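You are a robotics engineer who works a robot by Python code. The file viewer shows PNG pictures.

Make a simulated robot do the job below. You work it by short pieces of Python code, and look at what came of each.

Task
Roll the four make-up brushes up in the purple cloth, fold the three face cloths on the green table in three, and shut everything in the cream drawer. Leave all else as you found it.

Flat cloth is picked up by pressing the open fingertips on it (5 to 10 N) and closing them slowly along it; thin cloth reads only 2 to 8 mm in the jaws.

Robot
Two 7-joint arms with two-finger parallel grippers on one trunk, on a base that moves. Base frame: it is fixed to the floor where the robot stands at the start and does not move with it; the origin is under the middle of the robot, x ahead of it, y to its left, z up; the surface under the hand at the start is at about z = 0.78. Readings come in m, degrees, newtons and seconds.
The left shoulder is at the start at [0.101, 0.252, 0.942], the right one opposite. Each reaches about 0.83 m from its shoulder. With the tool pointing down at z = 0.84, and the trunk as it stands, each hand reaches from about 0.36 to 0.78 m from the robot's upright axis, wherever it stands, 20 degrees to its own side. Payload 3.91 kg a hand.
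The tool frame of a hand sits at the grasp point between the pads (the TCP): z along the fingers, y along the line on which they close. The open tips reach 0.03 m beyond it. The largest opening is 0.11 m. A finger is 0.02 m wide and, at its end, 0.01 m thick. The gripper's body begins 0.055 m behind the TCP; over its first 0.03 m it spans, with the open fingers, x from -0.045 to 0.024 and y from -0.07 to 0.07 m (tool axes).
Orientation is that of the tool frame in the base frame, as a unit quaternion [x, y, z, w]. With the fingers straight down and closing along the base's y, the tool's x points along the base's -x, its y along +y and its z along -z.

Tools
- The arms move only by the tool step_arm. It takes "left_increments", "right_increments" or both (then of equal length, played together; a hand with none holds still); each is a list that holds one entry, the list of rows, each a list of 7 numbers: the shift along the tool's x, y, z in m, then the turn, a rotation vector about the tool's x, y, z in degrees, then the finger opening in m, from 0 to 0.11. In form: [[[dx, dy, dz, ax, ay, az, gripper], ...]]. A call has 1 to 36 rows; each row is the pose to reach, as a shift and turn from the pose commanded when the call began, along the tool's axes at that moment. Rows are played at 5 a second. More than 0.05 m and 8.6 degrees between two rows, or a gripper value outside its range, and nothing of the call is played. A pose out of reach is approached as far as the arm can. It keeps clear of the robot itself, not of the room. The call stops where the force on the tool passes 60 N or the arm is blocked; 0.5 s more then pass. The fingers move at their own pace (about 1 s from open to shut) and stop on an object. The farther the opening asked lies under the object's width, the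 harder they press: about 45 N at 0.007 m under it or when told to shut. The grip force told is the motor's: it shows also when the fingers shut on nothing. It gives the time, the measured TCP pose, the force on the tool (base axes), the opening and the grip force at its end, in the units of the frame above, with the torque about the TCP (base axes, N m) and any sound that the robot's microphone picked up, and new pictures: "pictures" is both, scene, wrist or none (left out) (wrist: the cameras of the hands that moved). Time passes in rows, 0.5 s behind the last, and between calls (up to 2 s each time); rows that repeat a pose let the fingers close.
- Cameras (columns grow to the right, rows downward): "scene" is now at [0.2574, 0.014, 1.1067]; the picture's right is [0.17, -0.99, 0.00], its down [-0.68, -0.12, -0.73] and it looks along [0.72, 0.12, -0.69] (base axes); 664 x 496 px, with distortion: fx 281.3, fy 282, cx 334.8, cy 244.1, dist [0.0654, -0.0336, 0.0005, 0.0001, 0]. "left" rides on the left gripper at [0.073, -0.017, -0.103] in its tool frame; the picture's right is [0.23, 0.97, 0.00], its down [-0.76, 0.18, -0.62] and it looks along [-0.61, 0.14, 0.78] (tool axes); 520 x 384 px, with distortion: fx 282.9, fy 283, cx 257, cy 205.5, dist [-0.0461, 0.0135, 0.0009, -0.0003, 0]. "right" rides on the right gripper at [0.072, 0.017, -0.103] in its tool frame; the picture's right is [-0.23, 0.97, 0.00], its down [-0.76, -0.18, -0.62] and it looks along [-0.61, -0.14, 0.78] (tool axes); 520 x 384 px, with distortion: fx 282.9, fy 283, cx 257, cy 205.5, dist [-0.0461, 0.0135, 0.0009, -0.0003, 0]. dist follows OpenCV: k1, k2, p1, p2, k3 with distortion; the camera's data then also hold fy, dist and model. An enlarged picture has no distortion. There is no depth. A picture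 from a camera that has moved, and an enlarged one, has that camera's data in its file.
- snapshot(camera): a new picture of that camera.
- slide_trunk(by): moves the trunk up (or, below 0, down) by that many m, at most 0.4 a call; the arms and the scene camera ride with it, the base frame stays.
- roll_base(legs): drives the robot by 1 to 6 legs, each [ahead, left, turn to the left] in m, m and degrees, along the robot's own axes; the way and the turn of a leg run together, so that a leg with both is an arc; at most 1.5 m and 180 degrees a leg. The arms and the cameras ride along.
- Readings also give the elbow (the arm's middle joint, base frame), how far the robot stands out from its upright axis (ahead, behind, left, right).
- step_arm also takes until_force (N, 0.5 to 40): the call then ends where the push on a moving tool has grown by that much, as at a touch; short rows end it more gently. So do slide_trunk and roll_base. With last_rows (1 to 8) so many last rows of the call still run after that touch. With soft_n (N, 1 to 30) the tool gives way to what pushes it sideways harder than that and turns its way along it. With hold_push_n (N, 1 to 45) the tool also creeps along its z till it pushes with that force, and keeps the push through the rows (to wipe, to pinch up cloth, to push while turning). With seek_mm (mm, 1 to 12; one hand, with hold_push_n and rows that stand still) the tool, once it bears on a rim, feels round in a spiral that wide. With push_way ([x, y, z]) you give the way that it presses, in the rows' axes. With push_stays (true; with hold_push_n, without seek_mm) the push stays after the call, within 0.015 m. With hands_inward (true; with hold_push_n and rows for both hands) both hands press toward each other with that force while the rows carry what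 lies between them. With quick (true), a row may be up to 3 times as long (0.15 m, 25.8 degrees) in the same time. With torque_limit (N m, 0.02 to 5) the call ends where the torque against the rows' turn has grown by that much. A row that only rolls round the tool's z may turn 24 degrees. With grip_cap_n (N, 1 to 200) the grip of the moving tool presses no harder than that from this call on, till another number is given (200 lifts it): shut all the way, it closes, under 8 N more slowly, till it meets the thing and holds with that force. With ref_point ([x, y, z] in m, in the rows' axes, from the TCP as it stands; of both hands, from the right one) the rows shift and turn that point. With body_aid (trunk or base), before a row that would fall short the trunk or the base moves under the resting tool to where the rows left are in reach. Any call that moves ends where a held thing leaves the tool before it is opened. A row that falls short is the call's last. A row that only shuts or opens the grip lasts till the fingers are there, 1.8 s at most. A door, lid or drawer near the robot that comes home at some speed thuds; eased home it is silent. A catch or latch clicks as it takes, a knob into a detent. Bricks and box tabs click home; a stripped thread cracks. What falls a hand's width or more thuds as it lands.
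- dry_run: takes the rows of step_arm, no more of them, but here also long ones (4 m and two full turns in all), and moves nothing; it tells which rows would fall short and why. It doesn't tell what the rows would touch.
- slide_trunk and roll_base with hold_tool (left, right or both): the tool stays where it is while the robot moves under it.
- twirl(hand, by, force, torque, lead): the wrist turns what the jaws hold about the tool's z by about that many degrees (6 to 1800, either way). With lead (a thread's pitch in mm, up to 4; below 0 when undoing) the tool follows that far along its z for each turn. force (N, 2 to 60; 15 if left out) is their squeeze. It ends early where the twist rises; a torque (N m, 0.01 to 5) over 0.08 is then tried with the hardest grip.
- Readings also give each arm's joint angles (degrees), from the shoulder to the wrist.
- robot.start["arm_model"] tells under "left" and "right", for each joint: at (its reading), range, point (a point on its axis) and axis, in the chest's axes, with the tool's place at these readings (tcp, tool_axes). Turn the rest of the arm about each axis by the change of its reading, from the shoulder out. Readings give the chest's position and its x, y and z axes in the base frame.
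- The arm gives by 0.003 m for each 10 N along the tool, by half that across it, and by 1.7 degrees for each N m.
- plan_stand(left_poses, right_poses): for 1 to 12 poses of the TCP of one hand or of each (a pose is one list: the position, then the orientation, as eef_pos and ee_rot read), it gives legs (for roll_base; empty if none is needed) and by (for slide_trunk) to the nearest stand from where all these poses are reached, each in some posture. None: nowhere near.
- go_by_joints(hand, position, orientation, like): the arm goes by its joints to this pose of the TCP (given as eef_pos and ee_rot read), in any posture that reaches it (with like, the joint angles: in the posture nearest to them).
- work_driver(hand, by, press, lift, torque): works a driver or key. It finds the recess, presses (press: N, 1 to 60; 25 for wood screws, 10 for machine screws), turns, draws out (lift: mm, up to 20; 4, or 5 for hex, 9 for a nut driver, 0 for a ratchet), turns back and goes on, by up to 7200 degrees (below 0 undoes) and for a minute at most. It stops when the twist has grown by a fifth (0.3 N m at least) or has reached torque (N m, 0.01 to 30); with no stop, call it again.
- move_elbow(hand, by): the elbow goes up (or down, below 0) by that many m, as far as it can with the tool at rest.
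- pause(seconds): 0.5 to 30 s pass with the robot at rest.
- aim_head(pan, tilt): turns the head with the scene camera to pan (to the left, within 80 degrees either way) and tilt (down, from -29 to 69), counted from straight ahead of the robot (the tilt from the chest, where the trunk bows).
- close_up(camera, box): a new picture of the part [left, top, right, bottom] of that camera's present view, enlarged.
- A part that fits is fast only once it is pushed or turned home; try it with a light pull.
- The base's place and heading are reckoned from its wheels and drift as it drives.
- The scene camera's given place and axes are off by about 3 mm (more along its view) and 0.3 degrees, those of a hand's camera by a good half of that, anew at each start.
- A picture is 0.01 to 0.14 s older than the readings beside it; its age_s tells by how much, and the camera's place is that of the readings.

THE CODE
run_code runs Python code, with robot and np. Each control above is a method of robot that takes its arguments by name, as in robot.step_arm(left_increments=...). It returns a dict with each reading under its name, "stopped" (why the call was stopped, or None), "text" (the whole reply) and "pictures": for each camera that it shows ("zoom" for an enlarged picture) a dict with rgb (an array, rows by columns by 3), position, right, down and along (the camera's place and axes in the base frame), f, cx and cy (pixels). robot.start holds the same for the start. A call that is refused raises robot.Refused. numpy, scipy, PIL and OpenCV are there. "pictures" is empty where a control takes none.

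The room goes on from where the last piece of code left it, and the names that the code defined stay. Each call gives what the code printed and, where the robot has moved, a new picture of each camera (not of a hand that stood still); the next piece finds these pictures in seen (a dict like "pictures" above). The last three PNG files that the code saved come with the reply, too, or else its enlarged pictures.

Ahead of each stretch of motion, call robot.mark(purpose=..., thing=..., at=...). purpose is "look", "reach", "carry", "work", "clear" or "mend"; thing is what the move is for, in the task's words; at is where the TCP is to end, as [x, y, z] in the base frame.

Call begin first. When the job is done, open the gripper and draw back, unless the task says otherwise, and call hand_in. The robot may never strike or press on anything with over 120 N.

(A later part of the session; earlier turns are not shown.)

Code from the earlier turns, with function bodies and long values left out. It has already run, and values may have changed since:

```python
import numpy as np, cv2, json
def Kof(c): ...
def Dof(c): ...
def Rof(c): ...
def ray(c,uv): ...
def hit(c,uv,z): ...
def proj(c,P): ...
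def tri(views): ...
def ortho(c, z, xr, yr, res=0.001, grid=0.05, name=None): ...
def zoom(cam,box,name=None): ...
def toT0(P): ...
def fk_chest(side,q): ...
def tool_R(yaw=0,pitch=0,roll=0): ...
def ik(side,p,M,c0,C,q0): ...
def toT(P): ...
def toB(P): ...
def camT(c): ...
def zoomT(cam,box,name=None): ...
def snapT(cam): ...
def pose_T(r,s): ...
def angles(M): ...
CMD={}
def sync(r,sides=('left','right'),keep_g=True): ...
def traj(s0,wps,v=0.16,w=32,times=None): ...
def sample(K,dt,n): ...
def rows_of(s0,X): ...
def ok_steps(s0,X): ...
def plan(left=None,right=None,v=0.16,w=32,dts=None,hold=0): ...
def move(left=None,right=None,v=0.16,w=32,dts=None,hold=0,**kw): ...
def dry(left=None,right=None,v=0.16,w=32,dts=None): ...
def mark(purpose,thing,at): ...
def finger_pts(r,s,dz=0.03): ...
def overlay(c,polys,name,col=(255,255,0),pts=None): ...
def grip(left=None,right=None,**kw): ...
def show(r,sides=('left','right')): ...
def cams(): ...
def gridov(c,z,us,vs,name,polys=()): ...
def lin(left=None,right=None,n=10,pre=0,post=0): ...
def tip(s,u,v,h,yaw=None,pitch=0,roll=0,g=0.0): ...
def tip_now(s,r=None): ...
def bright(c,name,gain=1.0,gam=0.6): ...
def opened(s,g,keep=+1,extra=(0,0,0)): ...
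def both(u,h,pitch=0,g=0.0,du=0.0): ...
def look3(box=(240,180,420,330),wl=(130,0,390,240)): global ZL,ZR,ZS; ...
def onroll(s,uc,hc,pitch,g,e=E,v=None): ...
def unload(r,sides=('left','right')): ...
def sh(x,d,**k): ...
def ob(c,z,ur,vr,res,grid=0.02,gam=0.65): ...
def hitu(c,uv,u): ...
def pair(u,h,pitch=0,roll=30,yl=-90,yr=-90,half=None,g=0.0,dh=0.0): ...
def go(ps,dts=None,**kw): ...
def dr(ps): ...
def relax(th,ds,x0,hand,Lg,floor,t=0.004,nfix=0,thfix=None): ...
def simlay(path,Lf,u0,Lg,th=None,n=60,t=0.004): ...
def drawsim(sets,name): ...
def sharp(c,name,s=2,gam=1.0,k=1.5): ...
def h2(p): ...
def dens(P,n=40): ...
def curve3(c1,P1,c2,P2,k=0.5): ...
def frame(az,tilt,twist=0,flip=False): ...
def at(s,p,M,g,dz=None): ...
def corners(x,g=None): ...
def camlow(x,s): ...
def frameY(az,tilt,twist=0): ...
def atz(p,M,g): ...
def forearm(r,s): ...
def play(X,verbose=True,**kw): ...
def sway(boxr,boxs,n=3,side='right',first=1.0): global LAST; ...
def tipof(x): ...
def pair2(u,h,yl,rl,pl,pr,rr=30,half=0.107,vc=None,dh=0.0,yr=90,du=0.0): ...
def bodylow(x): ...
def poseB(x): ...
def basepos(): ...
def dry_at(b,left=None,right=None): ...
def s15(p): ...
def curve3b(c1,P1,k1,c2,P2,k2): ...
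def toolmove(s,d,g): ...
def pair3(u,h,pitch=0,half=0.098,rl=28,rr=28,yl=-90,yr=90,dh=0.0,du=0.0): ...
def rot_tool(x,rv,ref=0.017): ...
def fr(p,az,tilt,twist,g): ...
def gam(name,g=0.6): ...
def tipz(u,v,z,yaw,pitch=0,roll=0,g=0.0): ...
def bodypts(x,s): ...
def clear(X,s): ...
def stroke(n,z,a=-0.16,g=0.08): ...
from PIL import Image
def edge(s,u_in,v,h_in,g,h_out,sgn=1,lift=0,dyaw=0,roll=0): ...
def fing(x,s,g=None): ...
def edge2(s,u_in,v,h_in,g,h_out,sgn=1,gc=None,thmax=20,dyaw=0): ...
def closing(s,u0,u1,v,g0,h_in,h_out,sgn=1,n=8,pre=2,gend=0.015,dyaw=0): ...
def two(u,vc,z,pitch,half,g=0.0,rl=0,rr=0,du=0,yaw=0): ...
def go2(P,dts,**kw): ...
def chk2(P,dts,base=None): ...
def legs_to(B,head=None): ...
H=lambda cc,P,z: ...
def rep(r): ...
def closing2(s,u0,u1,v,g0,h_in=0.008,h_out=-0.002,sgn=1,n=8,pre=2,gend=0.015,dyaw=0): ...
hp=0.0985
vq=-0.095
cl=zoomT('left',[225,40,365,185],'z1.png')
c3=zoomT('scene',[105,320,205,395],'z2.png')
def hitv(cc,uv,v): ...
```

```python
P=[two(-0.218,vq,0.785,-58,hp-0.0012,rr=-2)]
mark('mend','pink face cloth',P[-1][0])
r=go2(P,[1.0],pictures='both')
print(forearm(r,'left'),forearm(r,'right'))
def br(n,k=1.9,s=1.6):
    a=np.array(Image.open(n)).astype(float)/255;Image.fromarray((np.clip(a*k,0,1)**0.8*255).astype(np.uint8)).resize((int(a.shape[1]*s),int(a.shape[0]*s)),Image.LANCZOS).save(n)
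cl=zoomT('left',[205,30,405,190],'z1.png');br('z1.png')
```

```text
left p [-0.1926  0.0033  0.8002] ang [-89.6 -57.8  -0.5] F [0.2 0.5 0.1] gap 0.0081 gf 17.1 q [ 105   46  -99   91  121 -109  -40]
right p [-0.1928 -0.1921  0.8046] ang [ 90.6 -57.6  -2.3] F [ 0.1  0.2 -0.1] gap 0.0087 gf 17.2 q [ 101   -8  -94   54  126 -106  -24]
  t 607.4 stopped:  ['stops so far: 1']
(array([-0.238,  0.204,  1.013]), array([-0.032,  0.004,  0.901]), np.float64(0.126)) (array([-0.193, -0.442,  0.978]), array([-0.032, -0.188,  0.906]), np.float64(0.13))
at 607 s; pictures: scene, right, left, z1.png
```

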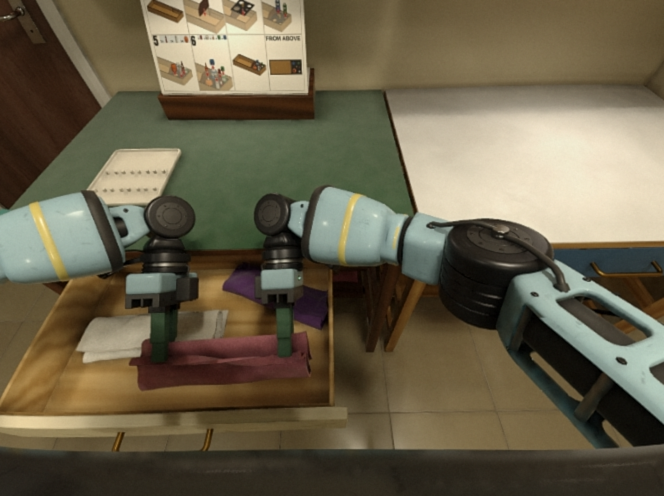

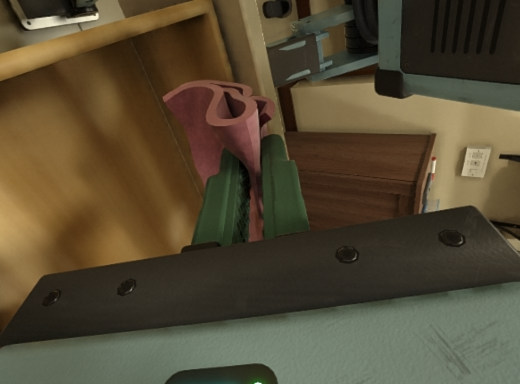

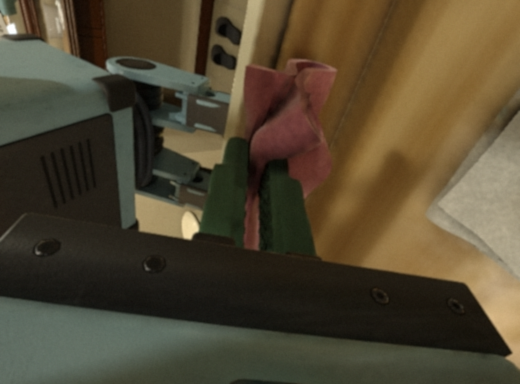

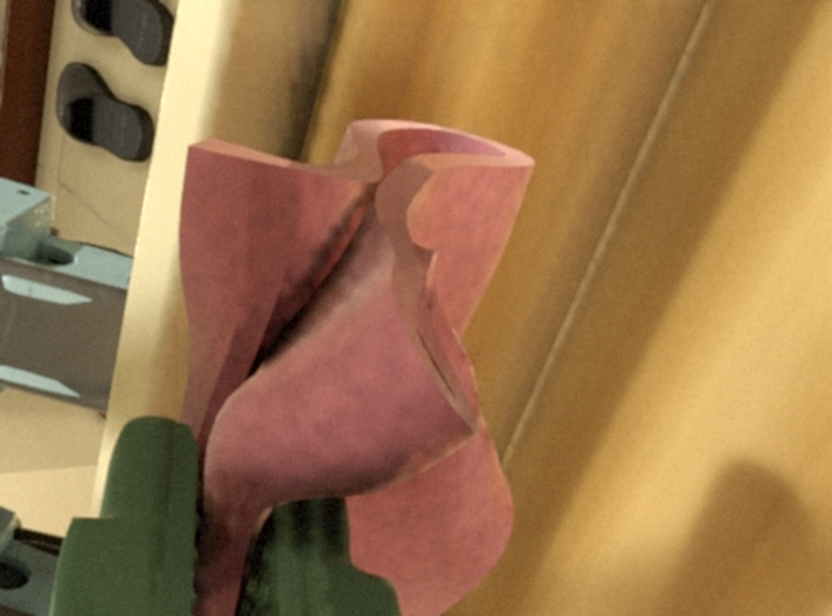

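```python
h2_=hp-0.001;vq=-0.1
P=[two(-0.18,vq,0.76,-15,h2_,rr=-2),two(-0.158,vq,0.722,10,h2_,rr=-2),two(-0.167,vq,0.701,9,h2_,rr=-2),two(-0.191,vq,0.685,0,h2_,rr=-2),two(-0.212,vq,0.671,-10,h2_,rr=-2),two(-0.225,vq,0.662,-18,h2_,rr=-2)]
dts=[1.2,0.9,0.4,0.5,0.5,0.5]
chk2(P,dts)
mark('carry','pink face cloth',P[-1][0])
r=go2(P,dts,pictures='both')
cl=zoomT('left',[160,30,420,225],'z1.png');cr=zoomT('right',[100,30,360,225],'z2.png');br('z1.png',1.6,1.3);br('z2.png',1.6,1.3)
```

```text
{'table': 0.059, 'front': 0.014, 'wallR': 0.205, 'wallL': 0.17, 'back': 0.11, 'lowbody': 0.721} {'table': 0.06, 'front': 0.016, 'wallR': 0.033, 'wallL': 0.409, 'back': 0.112, 'lowbody': 0.724}
23 rows; every row is in reach
left p [-0.2155 -0.0021  0.6894] ang [-89.9 -17.8  -0.2] F [ 0.2 -0.1  0.9] gap 0.0073 gf 17.3 q [  99   56 -105  116   80  -74  -27]
right p [-0.2158 -0.197   0.6943] ang [ 90.1 -18.   -2.1] F [0.4 0.2 0.4] gap 0.007 gf 17.5 q [ 105   -3 -110   84   94  -73   -5]
  t 612.9 stopped:  ['stops so far: 1']
at 613 s; pictures: scene, right, left, z1.png, z2.png
```

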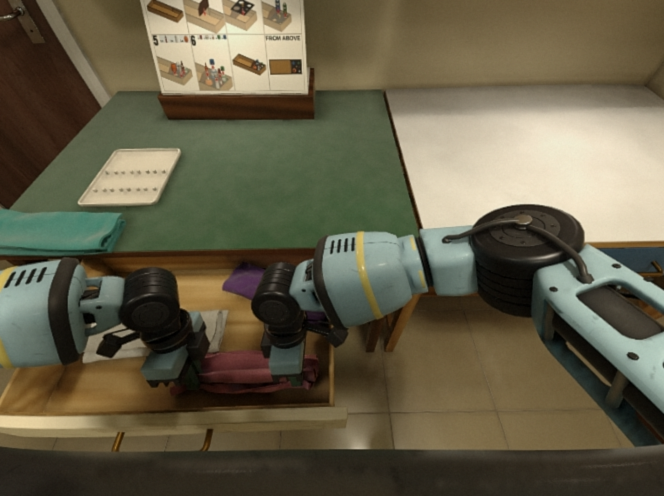

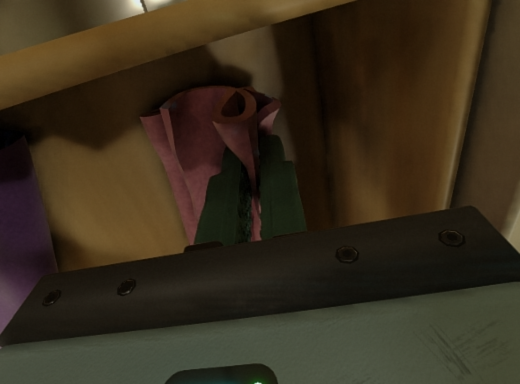

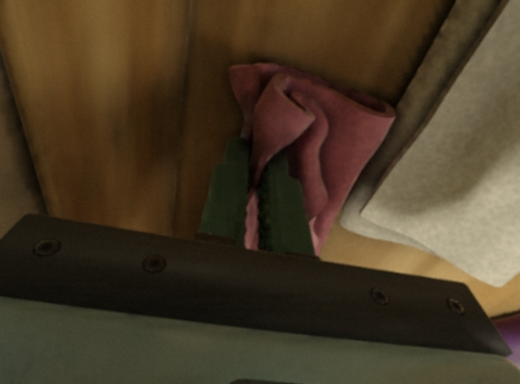

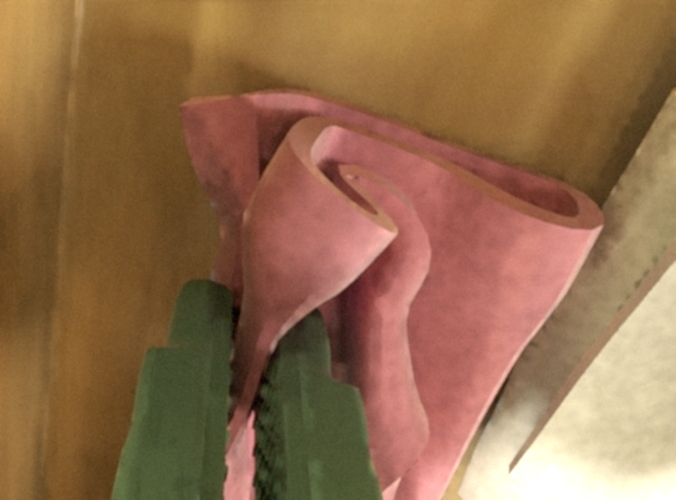

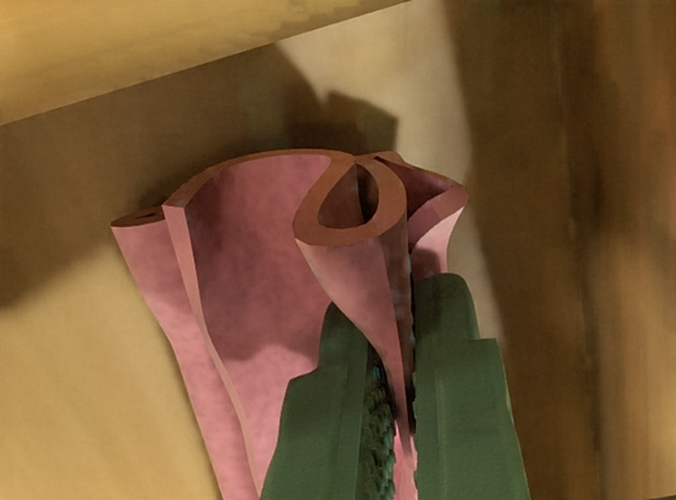

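```python
P=[two(-0.233,vq,0.665,-19,h2_,g=0.026,rr=-2),two(-0.240,vq,0.673,-19,h2_,g=0.040,rr=-2),two(-0.240,vq,0.71,-16,h2_,g=0.042,rr=-2),two(-0.21,vq,0.78,-8,0.115,g=0.04,rr=-1)]
dts=[0.5,0.5,0.5,0.6]
chk2(P,dts)
mark('clear','pink face cloth',P[-1][0])
r=go2(P,dts,pictures='both')
c=zoomT('scene',[140,285,340,435],'z1.png');br('z1.png',1.4,1.5)
cl=zoomT('left',[100,0,420,240],'z2.png');cr=zoomT('right',[100,0,420,240],'z3.png');br('z2.png',1.5,1.3);br('z3.png',1.5,1.3)
```

```text
{'table': 0.111, 'front': 0.006, 'wallR': 0.205, 'wallL': 0.17, 'back': 0.154, 'lowbody': 0.721} {'table': 0.111, 'front': 0.006, 'wallR': 0.033, 'wallL': 0.409, 'back': 0.155, 'lowbody': 0.724}
11 rows; every row is in reach
left p [-0.206   0.016   0.8086] ang [-89.8  -7.9  -0.3] F [-0.1  0.2  0. ] gap 0.0394 gf 0.0 q [112  67 -98 131  84 -83 -24]
right p [-0.2064 -0.2144  0.8136] ang [90.  -7.9 -1. ] F [0.2 0.3 0.1] gap 0.0399 gf 0.0 q [ 120    3 -104  103   94  -77    6]
  t 615.7 stopped:  ['stops so far: 1']
at 616 s; pictures: scene, right, left, z1.png, z2.png, z3.png
```

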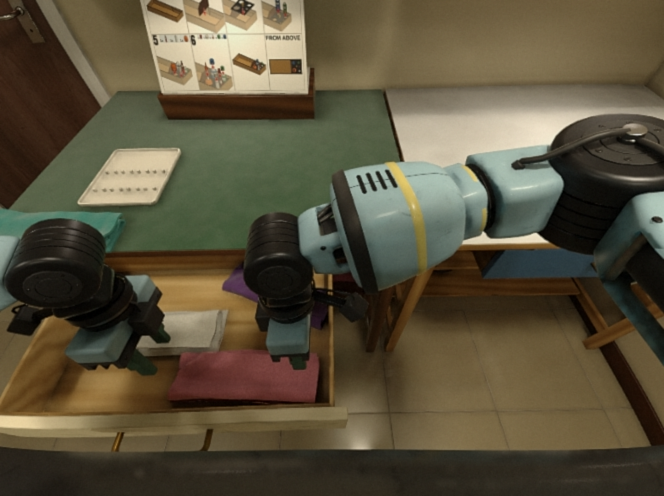

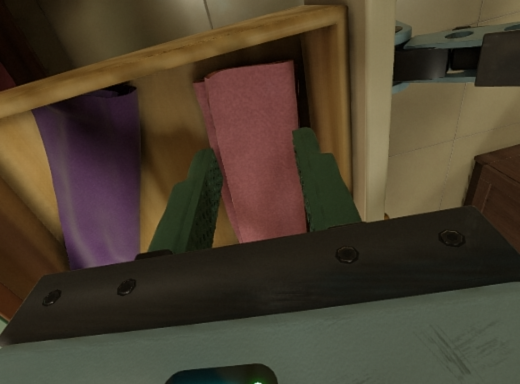

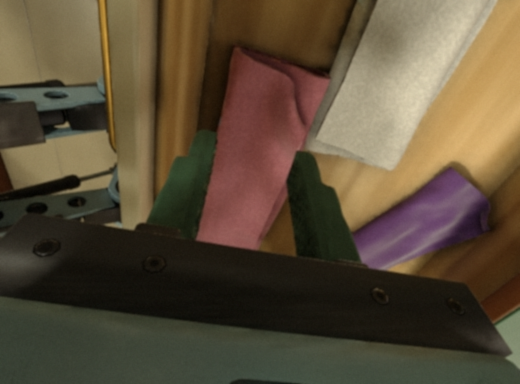

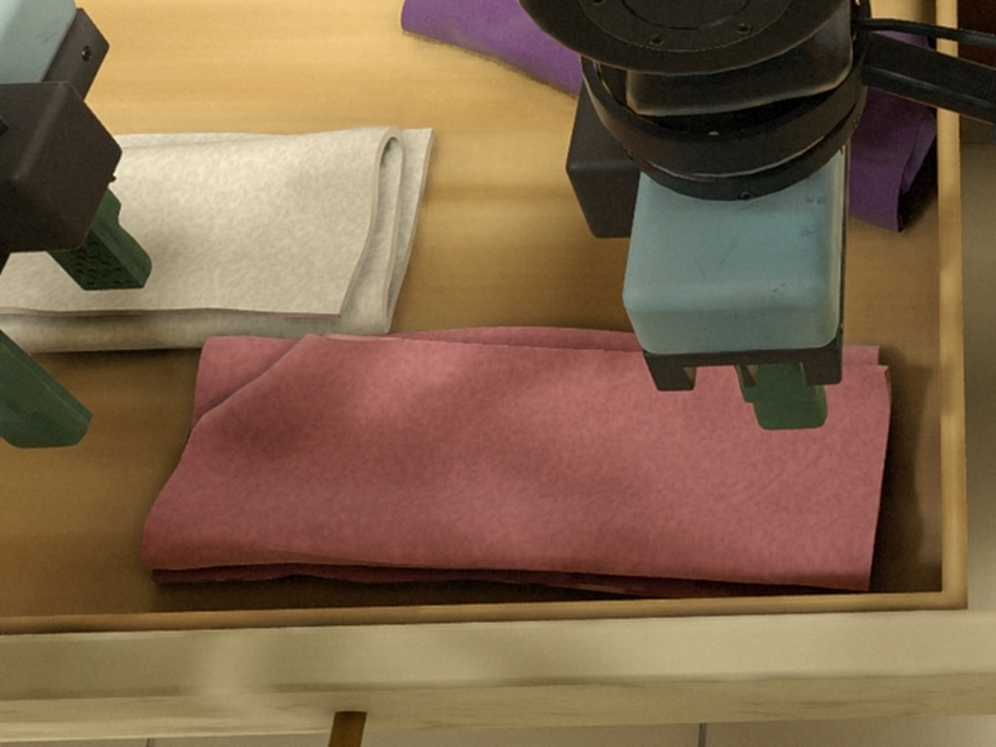

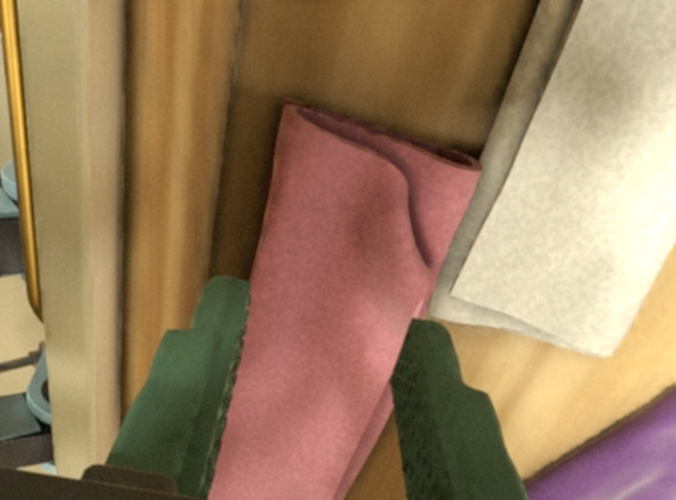

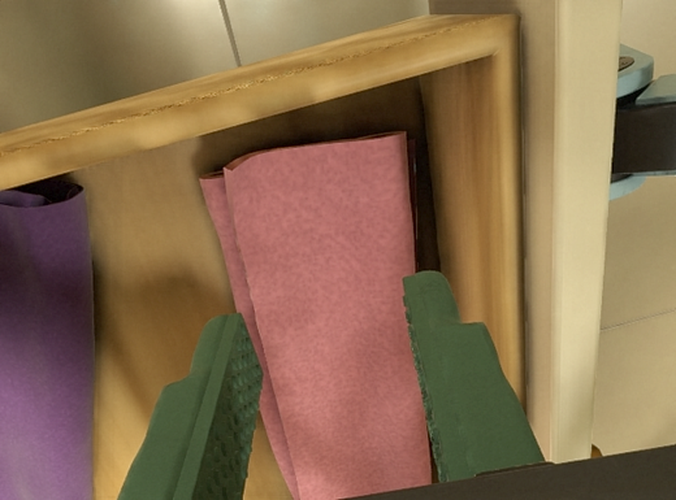

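```python
print('scene',H(c,np.array([[190,430],[245,385],[305,338],[145,550],[205,338],[888,368],[868,585],[500,330]])/1.5,0.659))
print('left',H(cl,np.array([[400,175],[410,220],[432,268],[295,108],[480,168]])/1.3,0.659))
print(tri([(c,np.array([192,428])/1.5),(cl,np.array([403,178])/1.3)]),tri([(c,np.array([303,338])/1.5),(cl,np.array([432,268])/1.3)]))
cl=zoomT('left',[255,40,355,145],'z2.png');br('z2.png',1.7,1.5)
c=zoomT('scene',[160,335,240,405],'z1.png');br('z1.png',1.5,1.3)
```

```text
scene [[-0.201, 0.035, 0.659], [-0.185, 0.018, 0.659], [-0.167, -0.001, 0.659], [-0.243, 0.039, 0.659], [-0.166, 0.039, 0.659], [-0.186, -0.236, 0.659], [-0.263, -0.229, 0.659], [-0.166, -0.079, 0.659]]
left [[-0.201, 0.03, 0.659], [-0.191, 0.014, 0.659], [-0.175, -0.003, 0.659], [-0.248, 0.043, 0.659], [-0.171, 0.041, 0.659]]
(array([-0.2007,  0.0311,  0.6647]), array([0.0011, 0.0011])) (array([-0.1727, -0.0023,  0.6651]), array([0.0036, 0.0036]))
at 616 s; pictures: z2.png, z1.png
```

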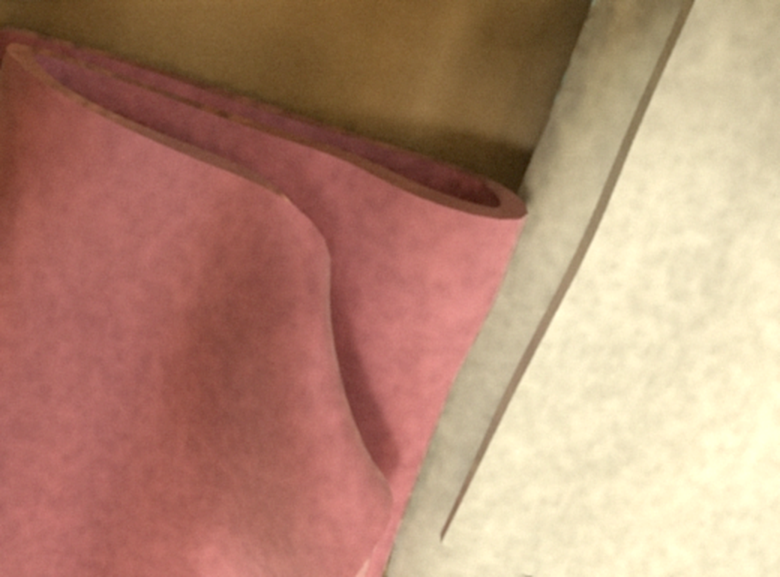

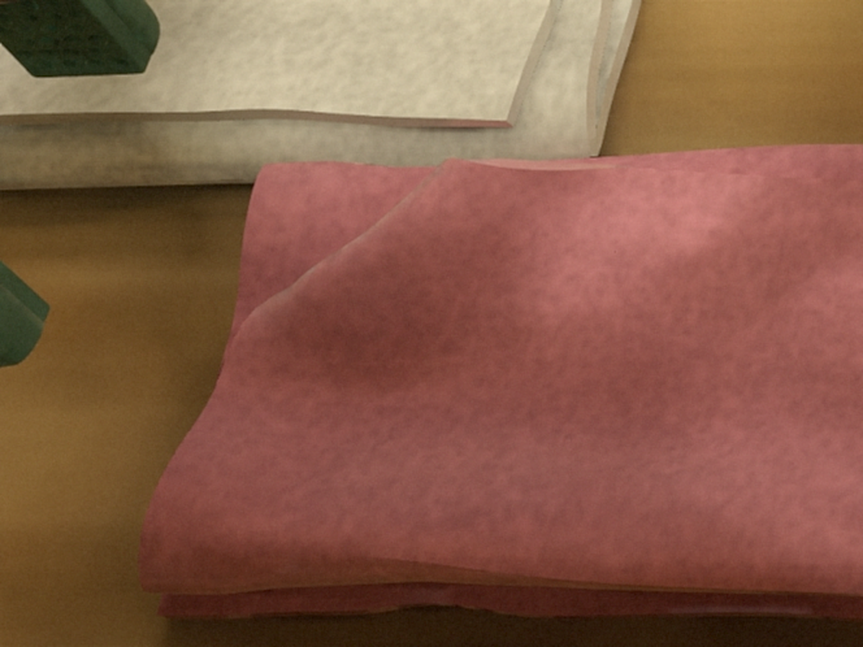

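```python
nd=np.array([0.772,0.636,0]);azd=np.degrees(np.arctan2(0.772,-0.636))
Md=frame(azd,16,0,flip=True)
pd=np.array([-0.187,0.014,0])-0.026*nd
def dog(n,z,g): return atz(pd+n*nd+[0,0,z],Md,g)
x=dog(0,0.654,0.03);print(x,camlow(x,'left'),Md[:,1],clear([x],'left'))
WL=[dog(0,0.72,0.03),dog(0,0.678,0.03)];WR=[tipz(-0.17,-0.30,0.85,90,0,0,0.04),tipz(-0.12,-0.36,0.88,90,0,0,0.05)]
X=plan(left=WL,right=WR);print(clear(X['left'],'left'),clear(X['right'],'right'))
dry(left=WL+[x],right=WR+[WR[-1]])
```

```text
[ -0.2018  -0.0089   0.6828 -51.6236 -10.094   12.4792   0.03  ] [-0.2415  0.0125  0.802 ] [ 0.7718  0.6358 -0.    ] {'table': 0.096, 'front': 0.015, 'wallR': 0.145, 'wallL': 0.218, 'back': 0.14, 'lowbody': 0.723}
{'table': 0.099, 'front': 0.018, 'wallR': 0.15, 'wallL': 0.215, 'back': 0.144, 'lowbody': 0.747} {'table': 0.128, 'front': 0.051, 'wallR': 0.043, 'wallL': 0.446, 'back': 0.196, 'lowbody': 0.861}
13 rows; every row is in reach
at 616 s; pictures: scene
```

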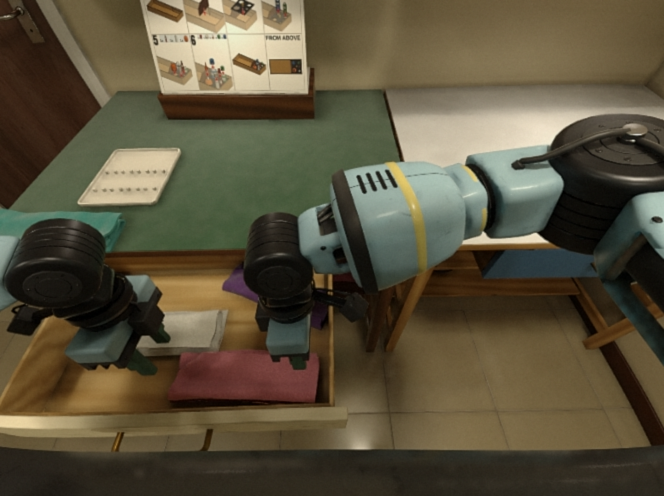

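```python
mark('mend','pink face cloth',x)
r=move(left=WL,right=WR)
r=play(lin(left=dog(0,0.652,0.03),n=6,post=1),until_force=3,pictures='wrist')
print(tip_now('left'))
cl=zoomT('left',[160,50,400,230],'z1.png');br('z1.png',1.7,1.3)
```

```text
left p [-0.2016 -0.0089  0.7052] ang [-51.8 -10.   12.4] F [-0.3  0.2  0.1] gap 0.0304 gf 0.1 q [ 101   50 -105  119   70  -86   25]
right p [-0.1201 -0.361   0.9097] ang [90.  -0.1  0.1] F [ 0.1  0.3 -0.2] gap 0.051 gf 0.0 q [131  29 -99 112  97 -83 -10]
  t 618.7 stopped:  ['stops so far: 1']
left p [-0.2012 -0.0088  0.6876] ang [-51.8  -9.9  12.5] F [-0.6 -0.3  2.8] gap 0.0303 gf 0.1 q [  99   49 -105  117   68  -84   24]
  t 620.5 stopped: stopped in row 6 (left hand): the force on the tool changed by as much as was asked; the commanded pose now li ['stops so far: 1']
[-0.2064 -0.0024 -0.1222]
at 620 s; pictures: scene, right, left, z1.png
```

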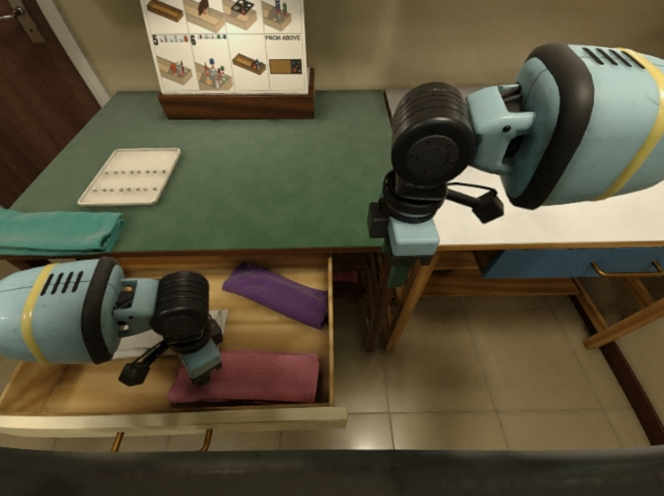

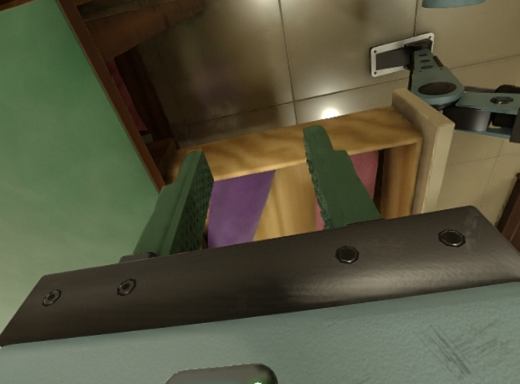

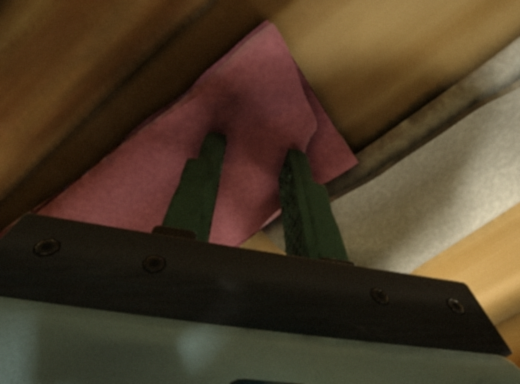

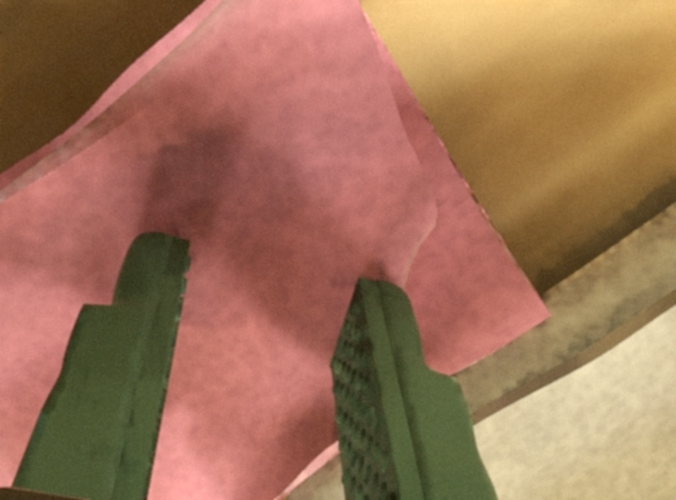

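```python
sync(r,('left',))
x=CMD['left'].copy();x[6]=0
r=play(lin(left=x,n=6,pre=2,post=2),hold_push_n=5)
unload(r,('left',))
r=move(left=[dog(0.0,0.675,0),dog(-0.002,0.694,0)],dts=[0.4,0.5],pictures='both')
cl=zoomT('left',[160,50,400,230],'z1.png');br('z1.png',1.7,1.3)
c=zoomT('scene',[150,325,270,415],'z2.png');br('z2.png',1.5,1.3)
```

```text
left p [-0.2019 -0.0086  0.6862] ang [-51.5  -9.8  12.4] F [1.  0.6 4.7] gap 0.0046 gf 20.6 q [  99   50 -105  117   68  -84   25]
  t 623.2 stopped:  ['stops so far: 1']
left p [-0.2035 -0.0095  0.7234] ang [-51.5 -10.   12.2] F [-0.3 -0.  -0.1] gap 0.0046 gf 20.6 q [ 102   52 -103  122   72  -88   25]
  t 624.6 stopped:  ['stops so far: 1']
at 625 s; pictures: scene, left, z1.png, z2.png
```

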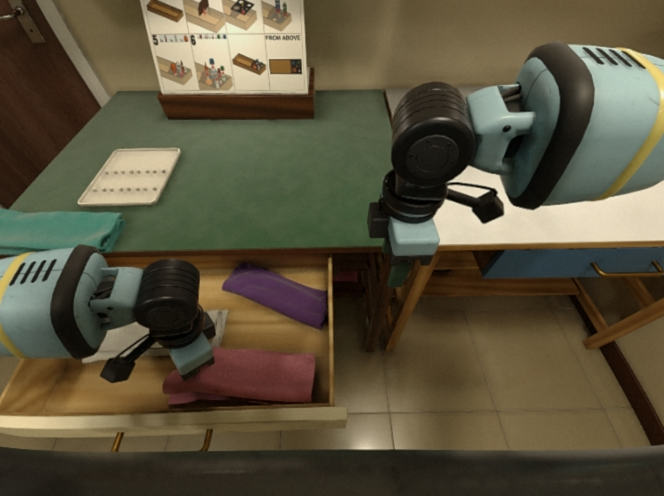

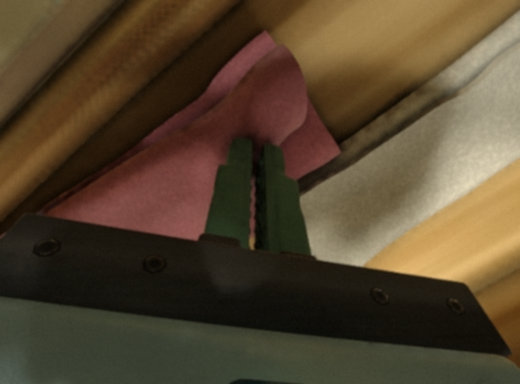

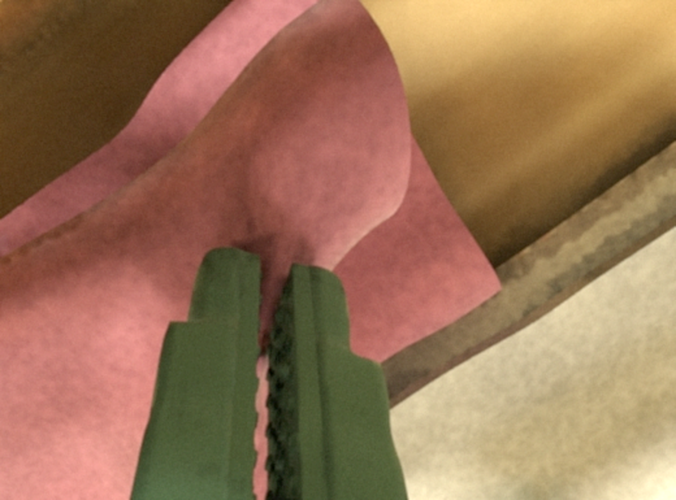

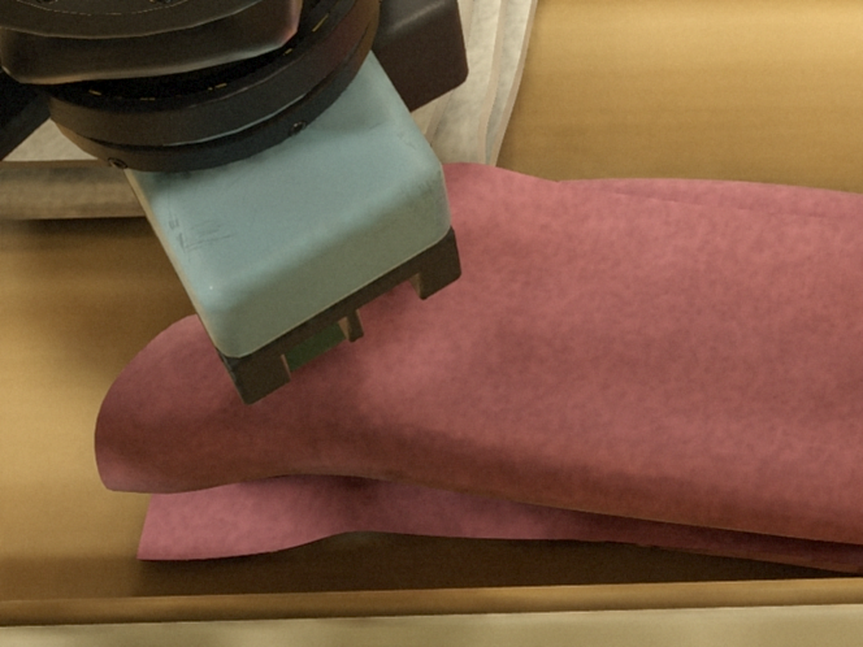

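```python
cl=zoomT('left',[235,25,365,205],'z1.png');br('z1.png',1.9,2)
cr=zoomT('right',[150,100,420,300],'z2.png');br('z2.png',1.6,1.5)
print(cl['position'],cr['position'])
```

```text
[-0.2432  0.0116  0.8426] [-0.1373 -0.4343  1.0125]
at 625 s; pictures: z1.png, z2.png
```

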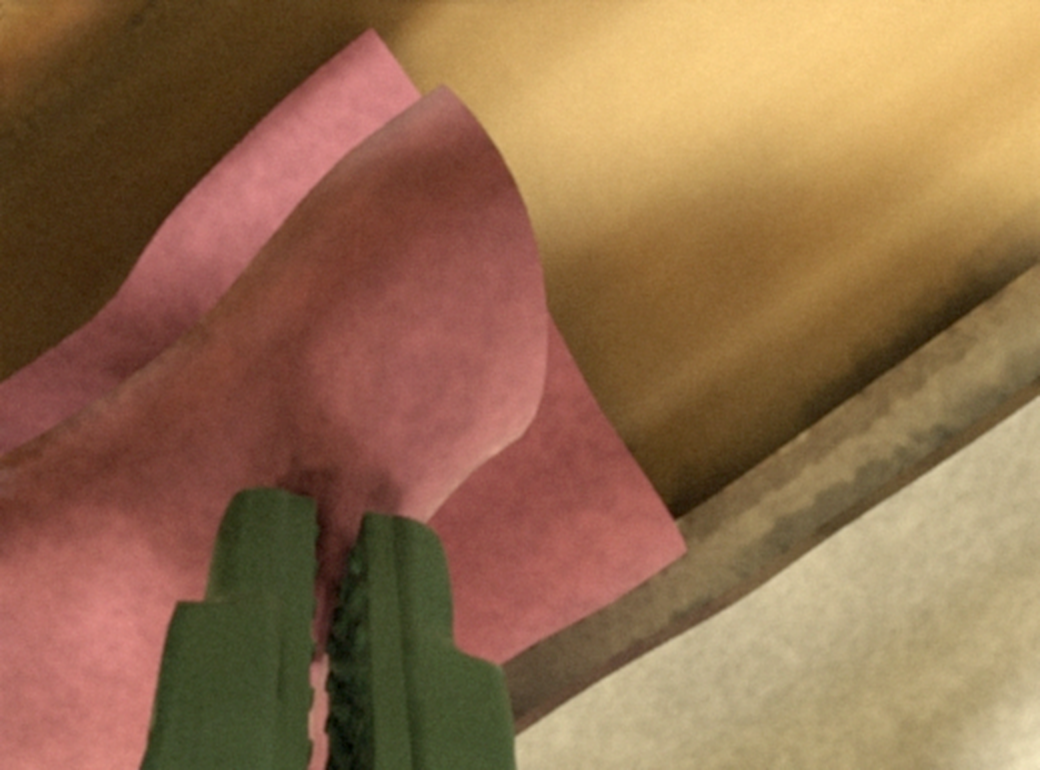

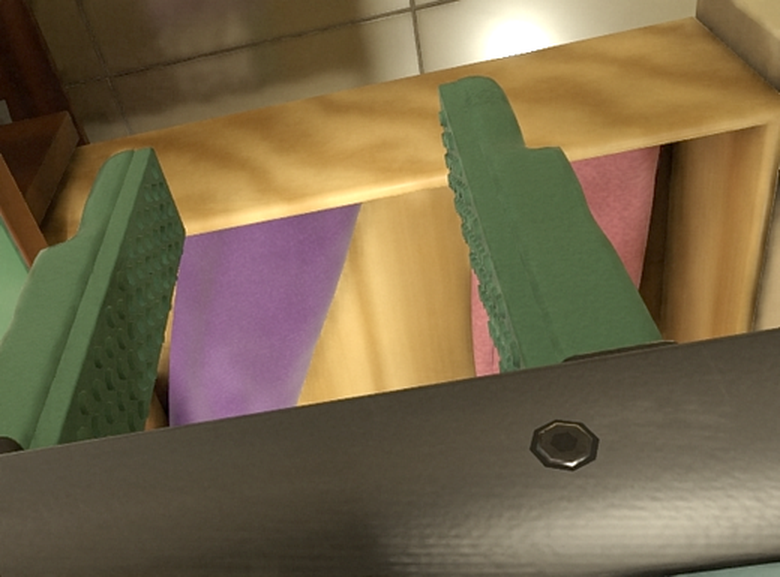

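```python
D=lambda u,v,z,g=0,tw=0: atz([u,v,z],frame(azd,16,tw,flip=True),g)
W=[D(-0.181,-0.002,0.698),D(-0.181,-0.003,0.684),D(-0.193,-0.006,0.671),D(-0.205,-0.009,0.663)]
dts=[0.6,0.4,0.5,0.5]
print(clear(plan(left=W,dts=dts)['left'],'left'))
r=move(left=W,dts=dts,pictures='both')
cl=zoomT('left',[215,25,395,205],'z1.png');br('z1.png',1.9,1.7)
```

```text
{'table': 0.074, 'front': 0.017, 'wallR': 0.14, 'wallL': 0.22, 'back': 0.12, 'lowbody': 0.732}
left p [-0.1998 -0.0146  0.6931] ang [-51.5  -9.8  12.4] F [0.1 0.5 0.4] gap 0.0046 gf 20.6 q [ 100   49 -105  118   69  -85   25]
  t 626.8 stopped:  ['stops so far: 1']
at 627 s; pictures: scene, left, z1.png
```

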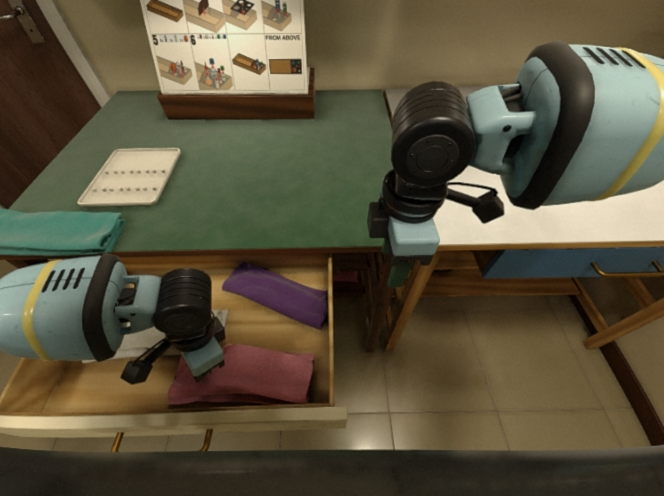

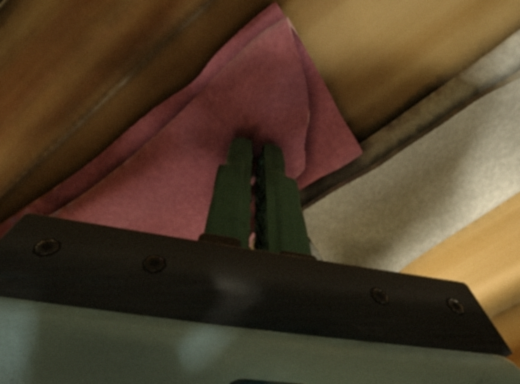

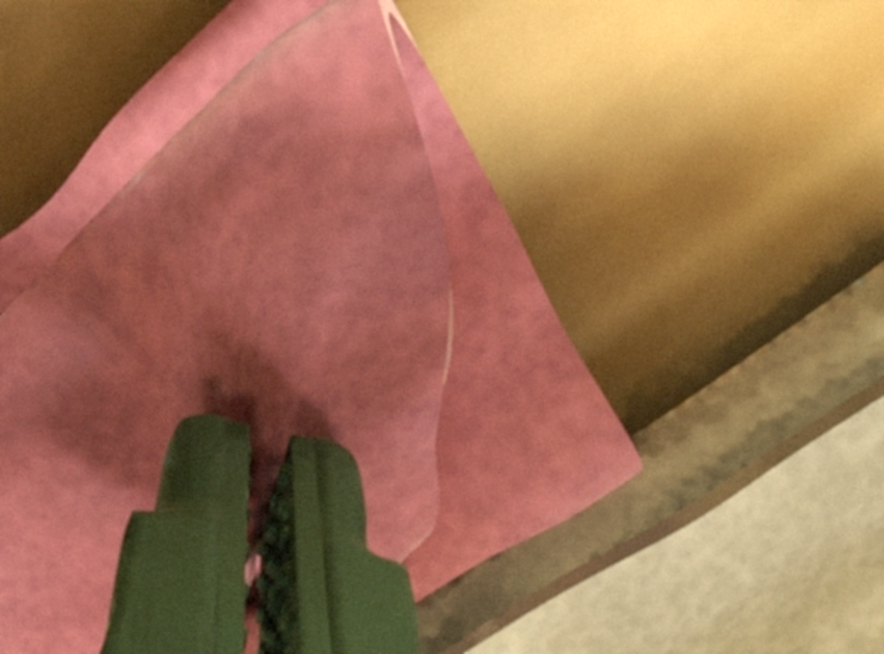

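```python
print(H(cl,np.array([[395,40],[450,280],[440,400],[435,525],[402,565],[640,465]])/1.7,0.659), tip_now('left'))
c=zoomT('scene',[150,300,340,430],'z2.png');br('z2.png',1.5,1.6)
cl2=zoomT('left',[265,90,345,200],'z1.png');br('z1.png',1.9,1.7)
```

```text
[[-0.241, 0.041, 0.659], [-0.212, 0.03, 0.659], [-0.198, 0.02, 0.659], [-0.182, 0.008, 0.659], [-0.18, 0.0, 0.659], [-0.17, 0.039, 0.659]] [-0.2049 -0.0083 -0.1168]
at 627 s; pictures: z2.png, z1.png
```

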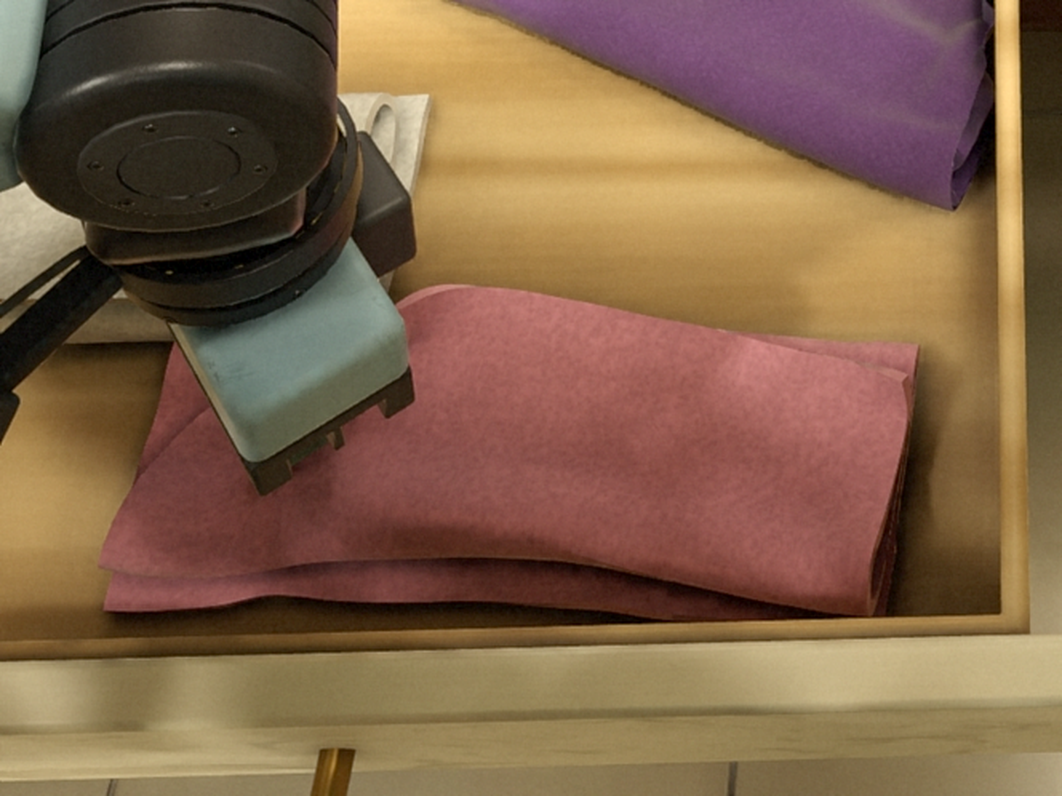

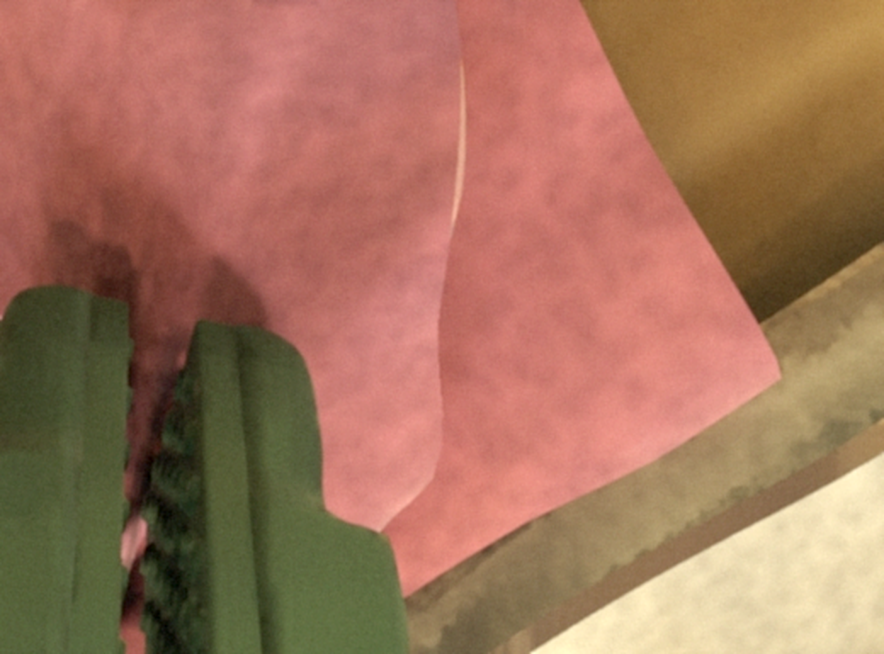

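```python
W=[D(-0.204,-0.006,0.6605,0.016),D(-0.2,0.0,0.6605,0.045),D(-0.199,0.002,0.685,0.05),D(-0.18,0.01,0.77,0.05)]
dts=[0.4,0.6,0.4,0.7]
print(clear(plan(left=W,dts=dts)['left'],'left'))
r=move(left=W,dts=dts,pictures='both')
c=zoomT('scene',[150,300,340,430],'z2.png');br('z2.png',1.5,1.6)
cl=zoomT('left',[120,20,420,245],'z1.png');br('z1.png',1.7,1.7)
```

```text
{'table': 0.089, 'front': 0.017, 'wallR': 0.141, 'wallL': 0.215, 'back': 0.134, 'lowbody': 0.73}
left p [-0.1745  0.0046  0.7998] ang [-51.5 -10.1  12. ] F [-0.1  0.4  0.2] gap 0.0503 gf 0.1 q [110  55 -98 123  82 -94  20]
  t 629.4 stopped:  ['stops so far: 1']
at 629 s; pictures: scene, left, z2.png, z1.png
```

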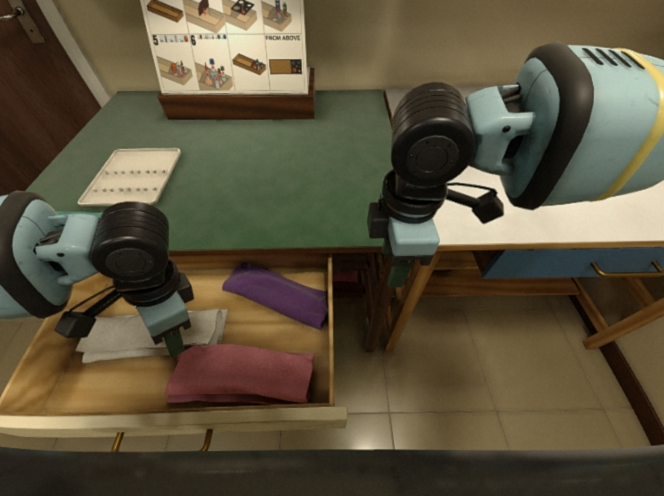

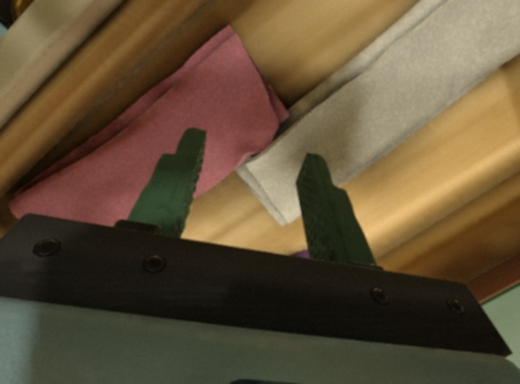

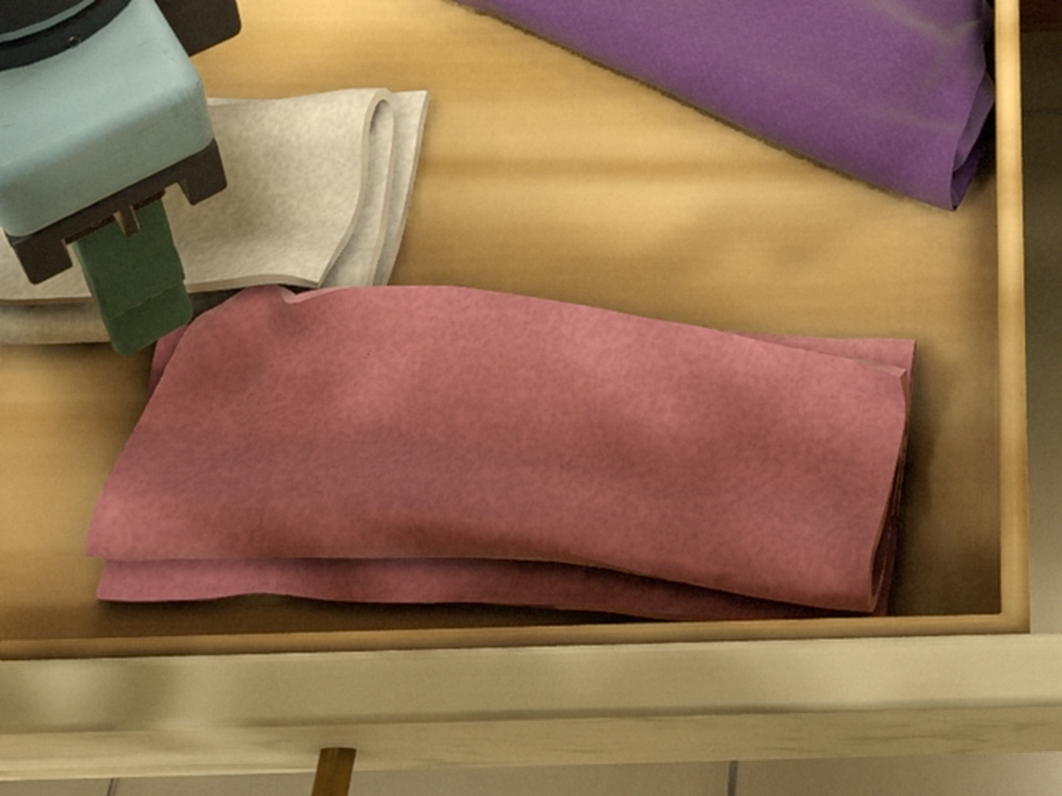

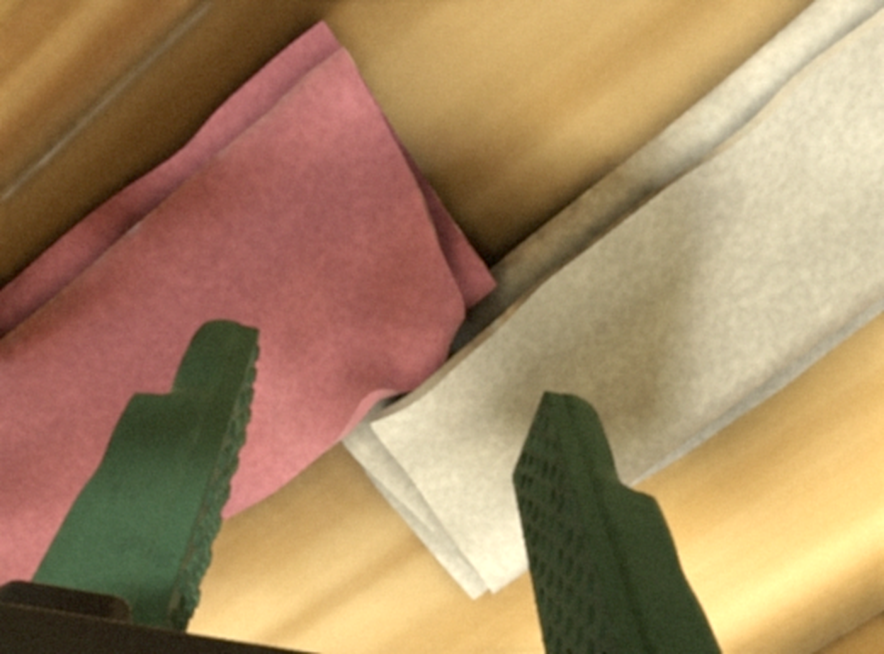

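```python
print('scene',H(c,np.array([[88,552],[300,557],[500,557],[700,588],[872,608],[97,598],[400,600],[190,325],[260,287],[450,287],[700,325],[903,372],[913,340]])/1.6,0.657))
c2=zoomT('scene',[172,330,242,370],'z2.png');br('z2.png',1.4,1.3)
cl=zoomT('left',[225,85,315,175],'z1.png');br('z1.png',1.6,1.5)
```

```text
scene [[-0.237, 0.048, 0.657], [-0.241, -0.023, 0.657], [-0.243, -0.09, 0.657], [-0.254, -0.157, 0.657], [-0.262, -0.214, 0.657], [-0.251, 0.04, 0.657], [-0.255, -0.059, 0.657], [-0.163, 0.035, 0.657], [-0.15, 0.014, 0.657], [-0.153, -0.056, 0.657], [-0.169, -0.149, 0.657], [-0.188, -0.223, 0.657], [-0.177, -0.226, 0.657]]
at 629 s; pictures: z2.png, z1.png
```

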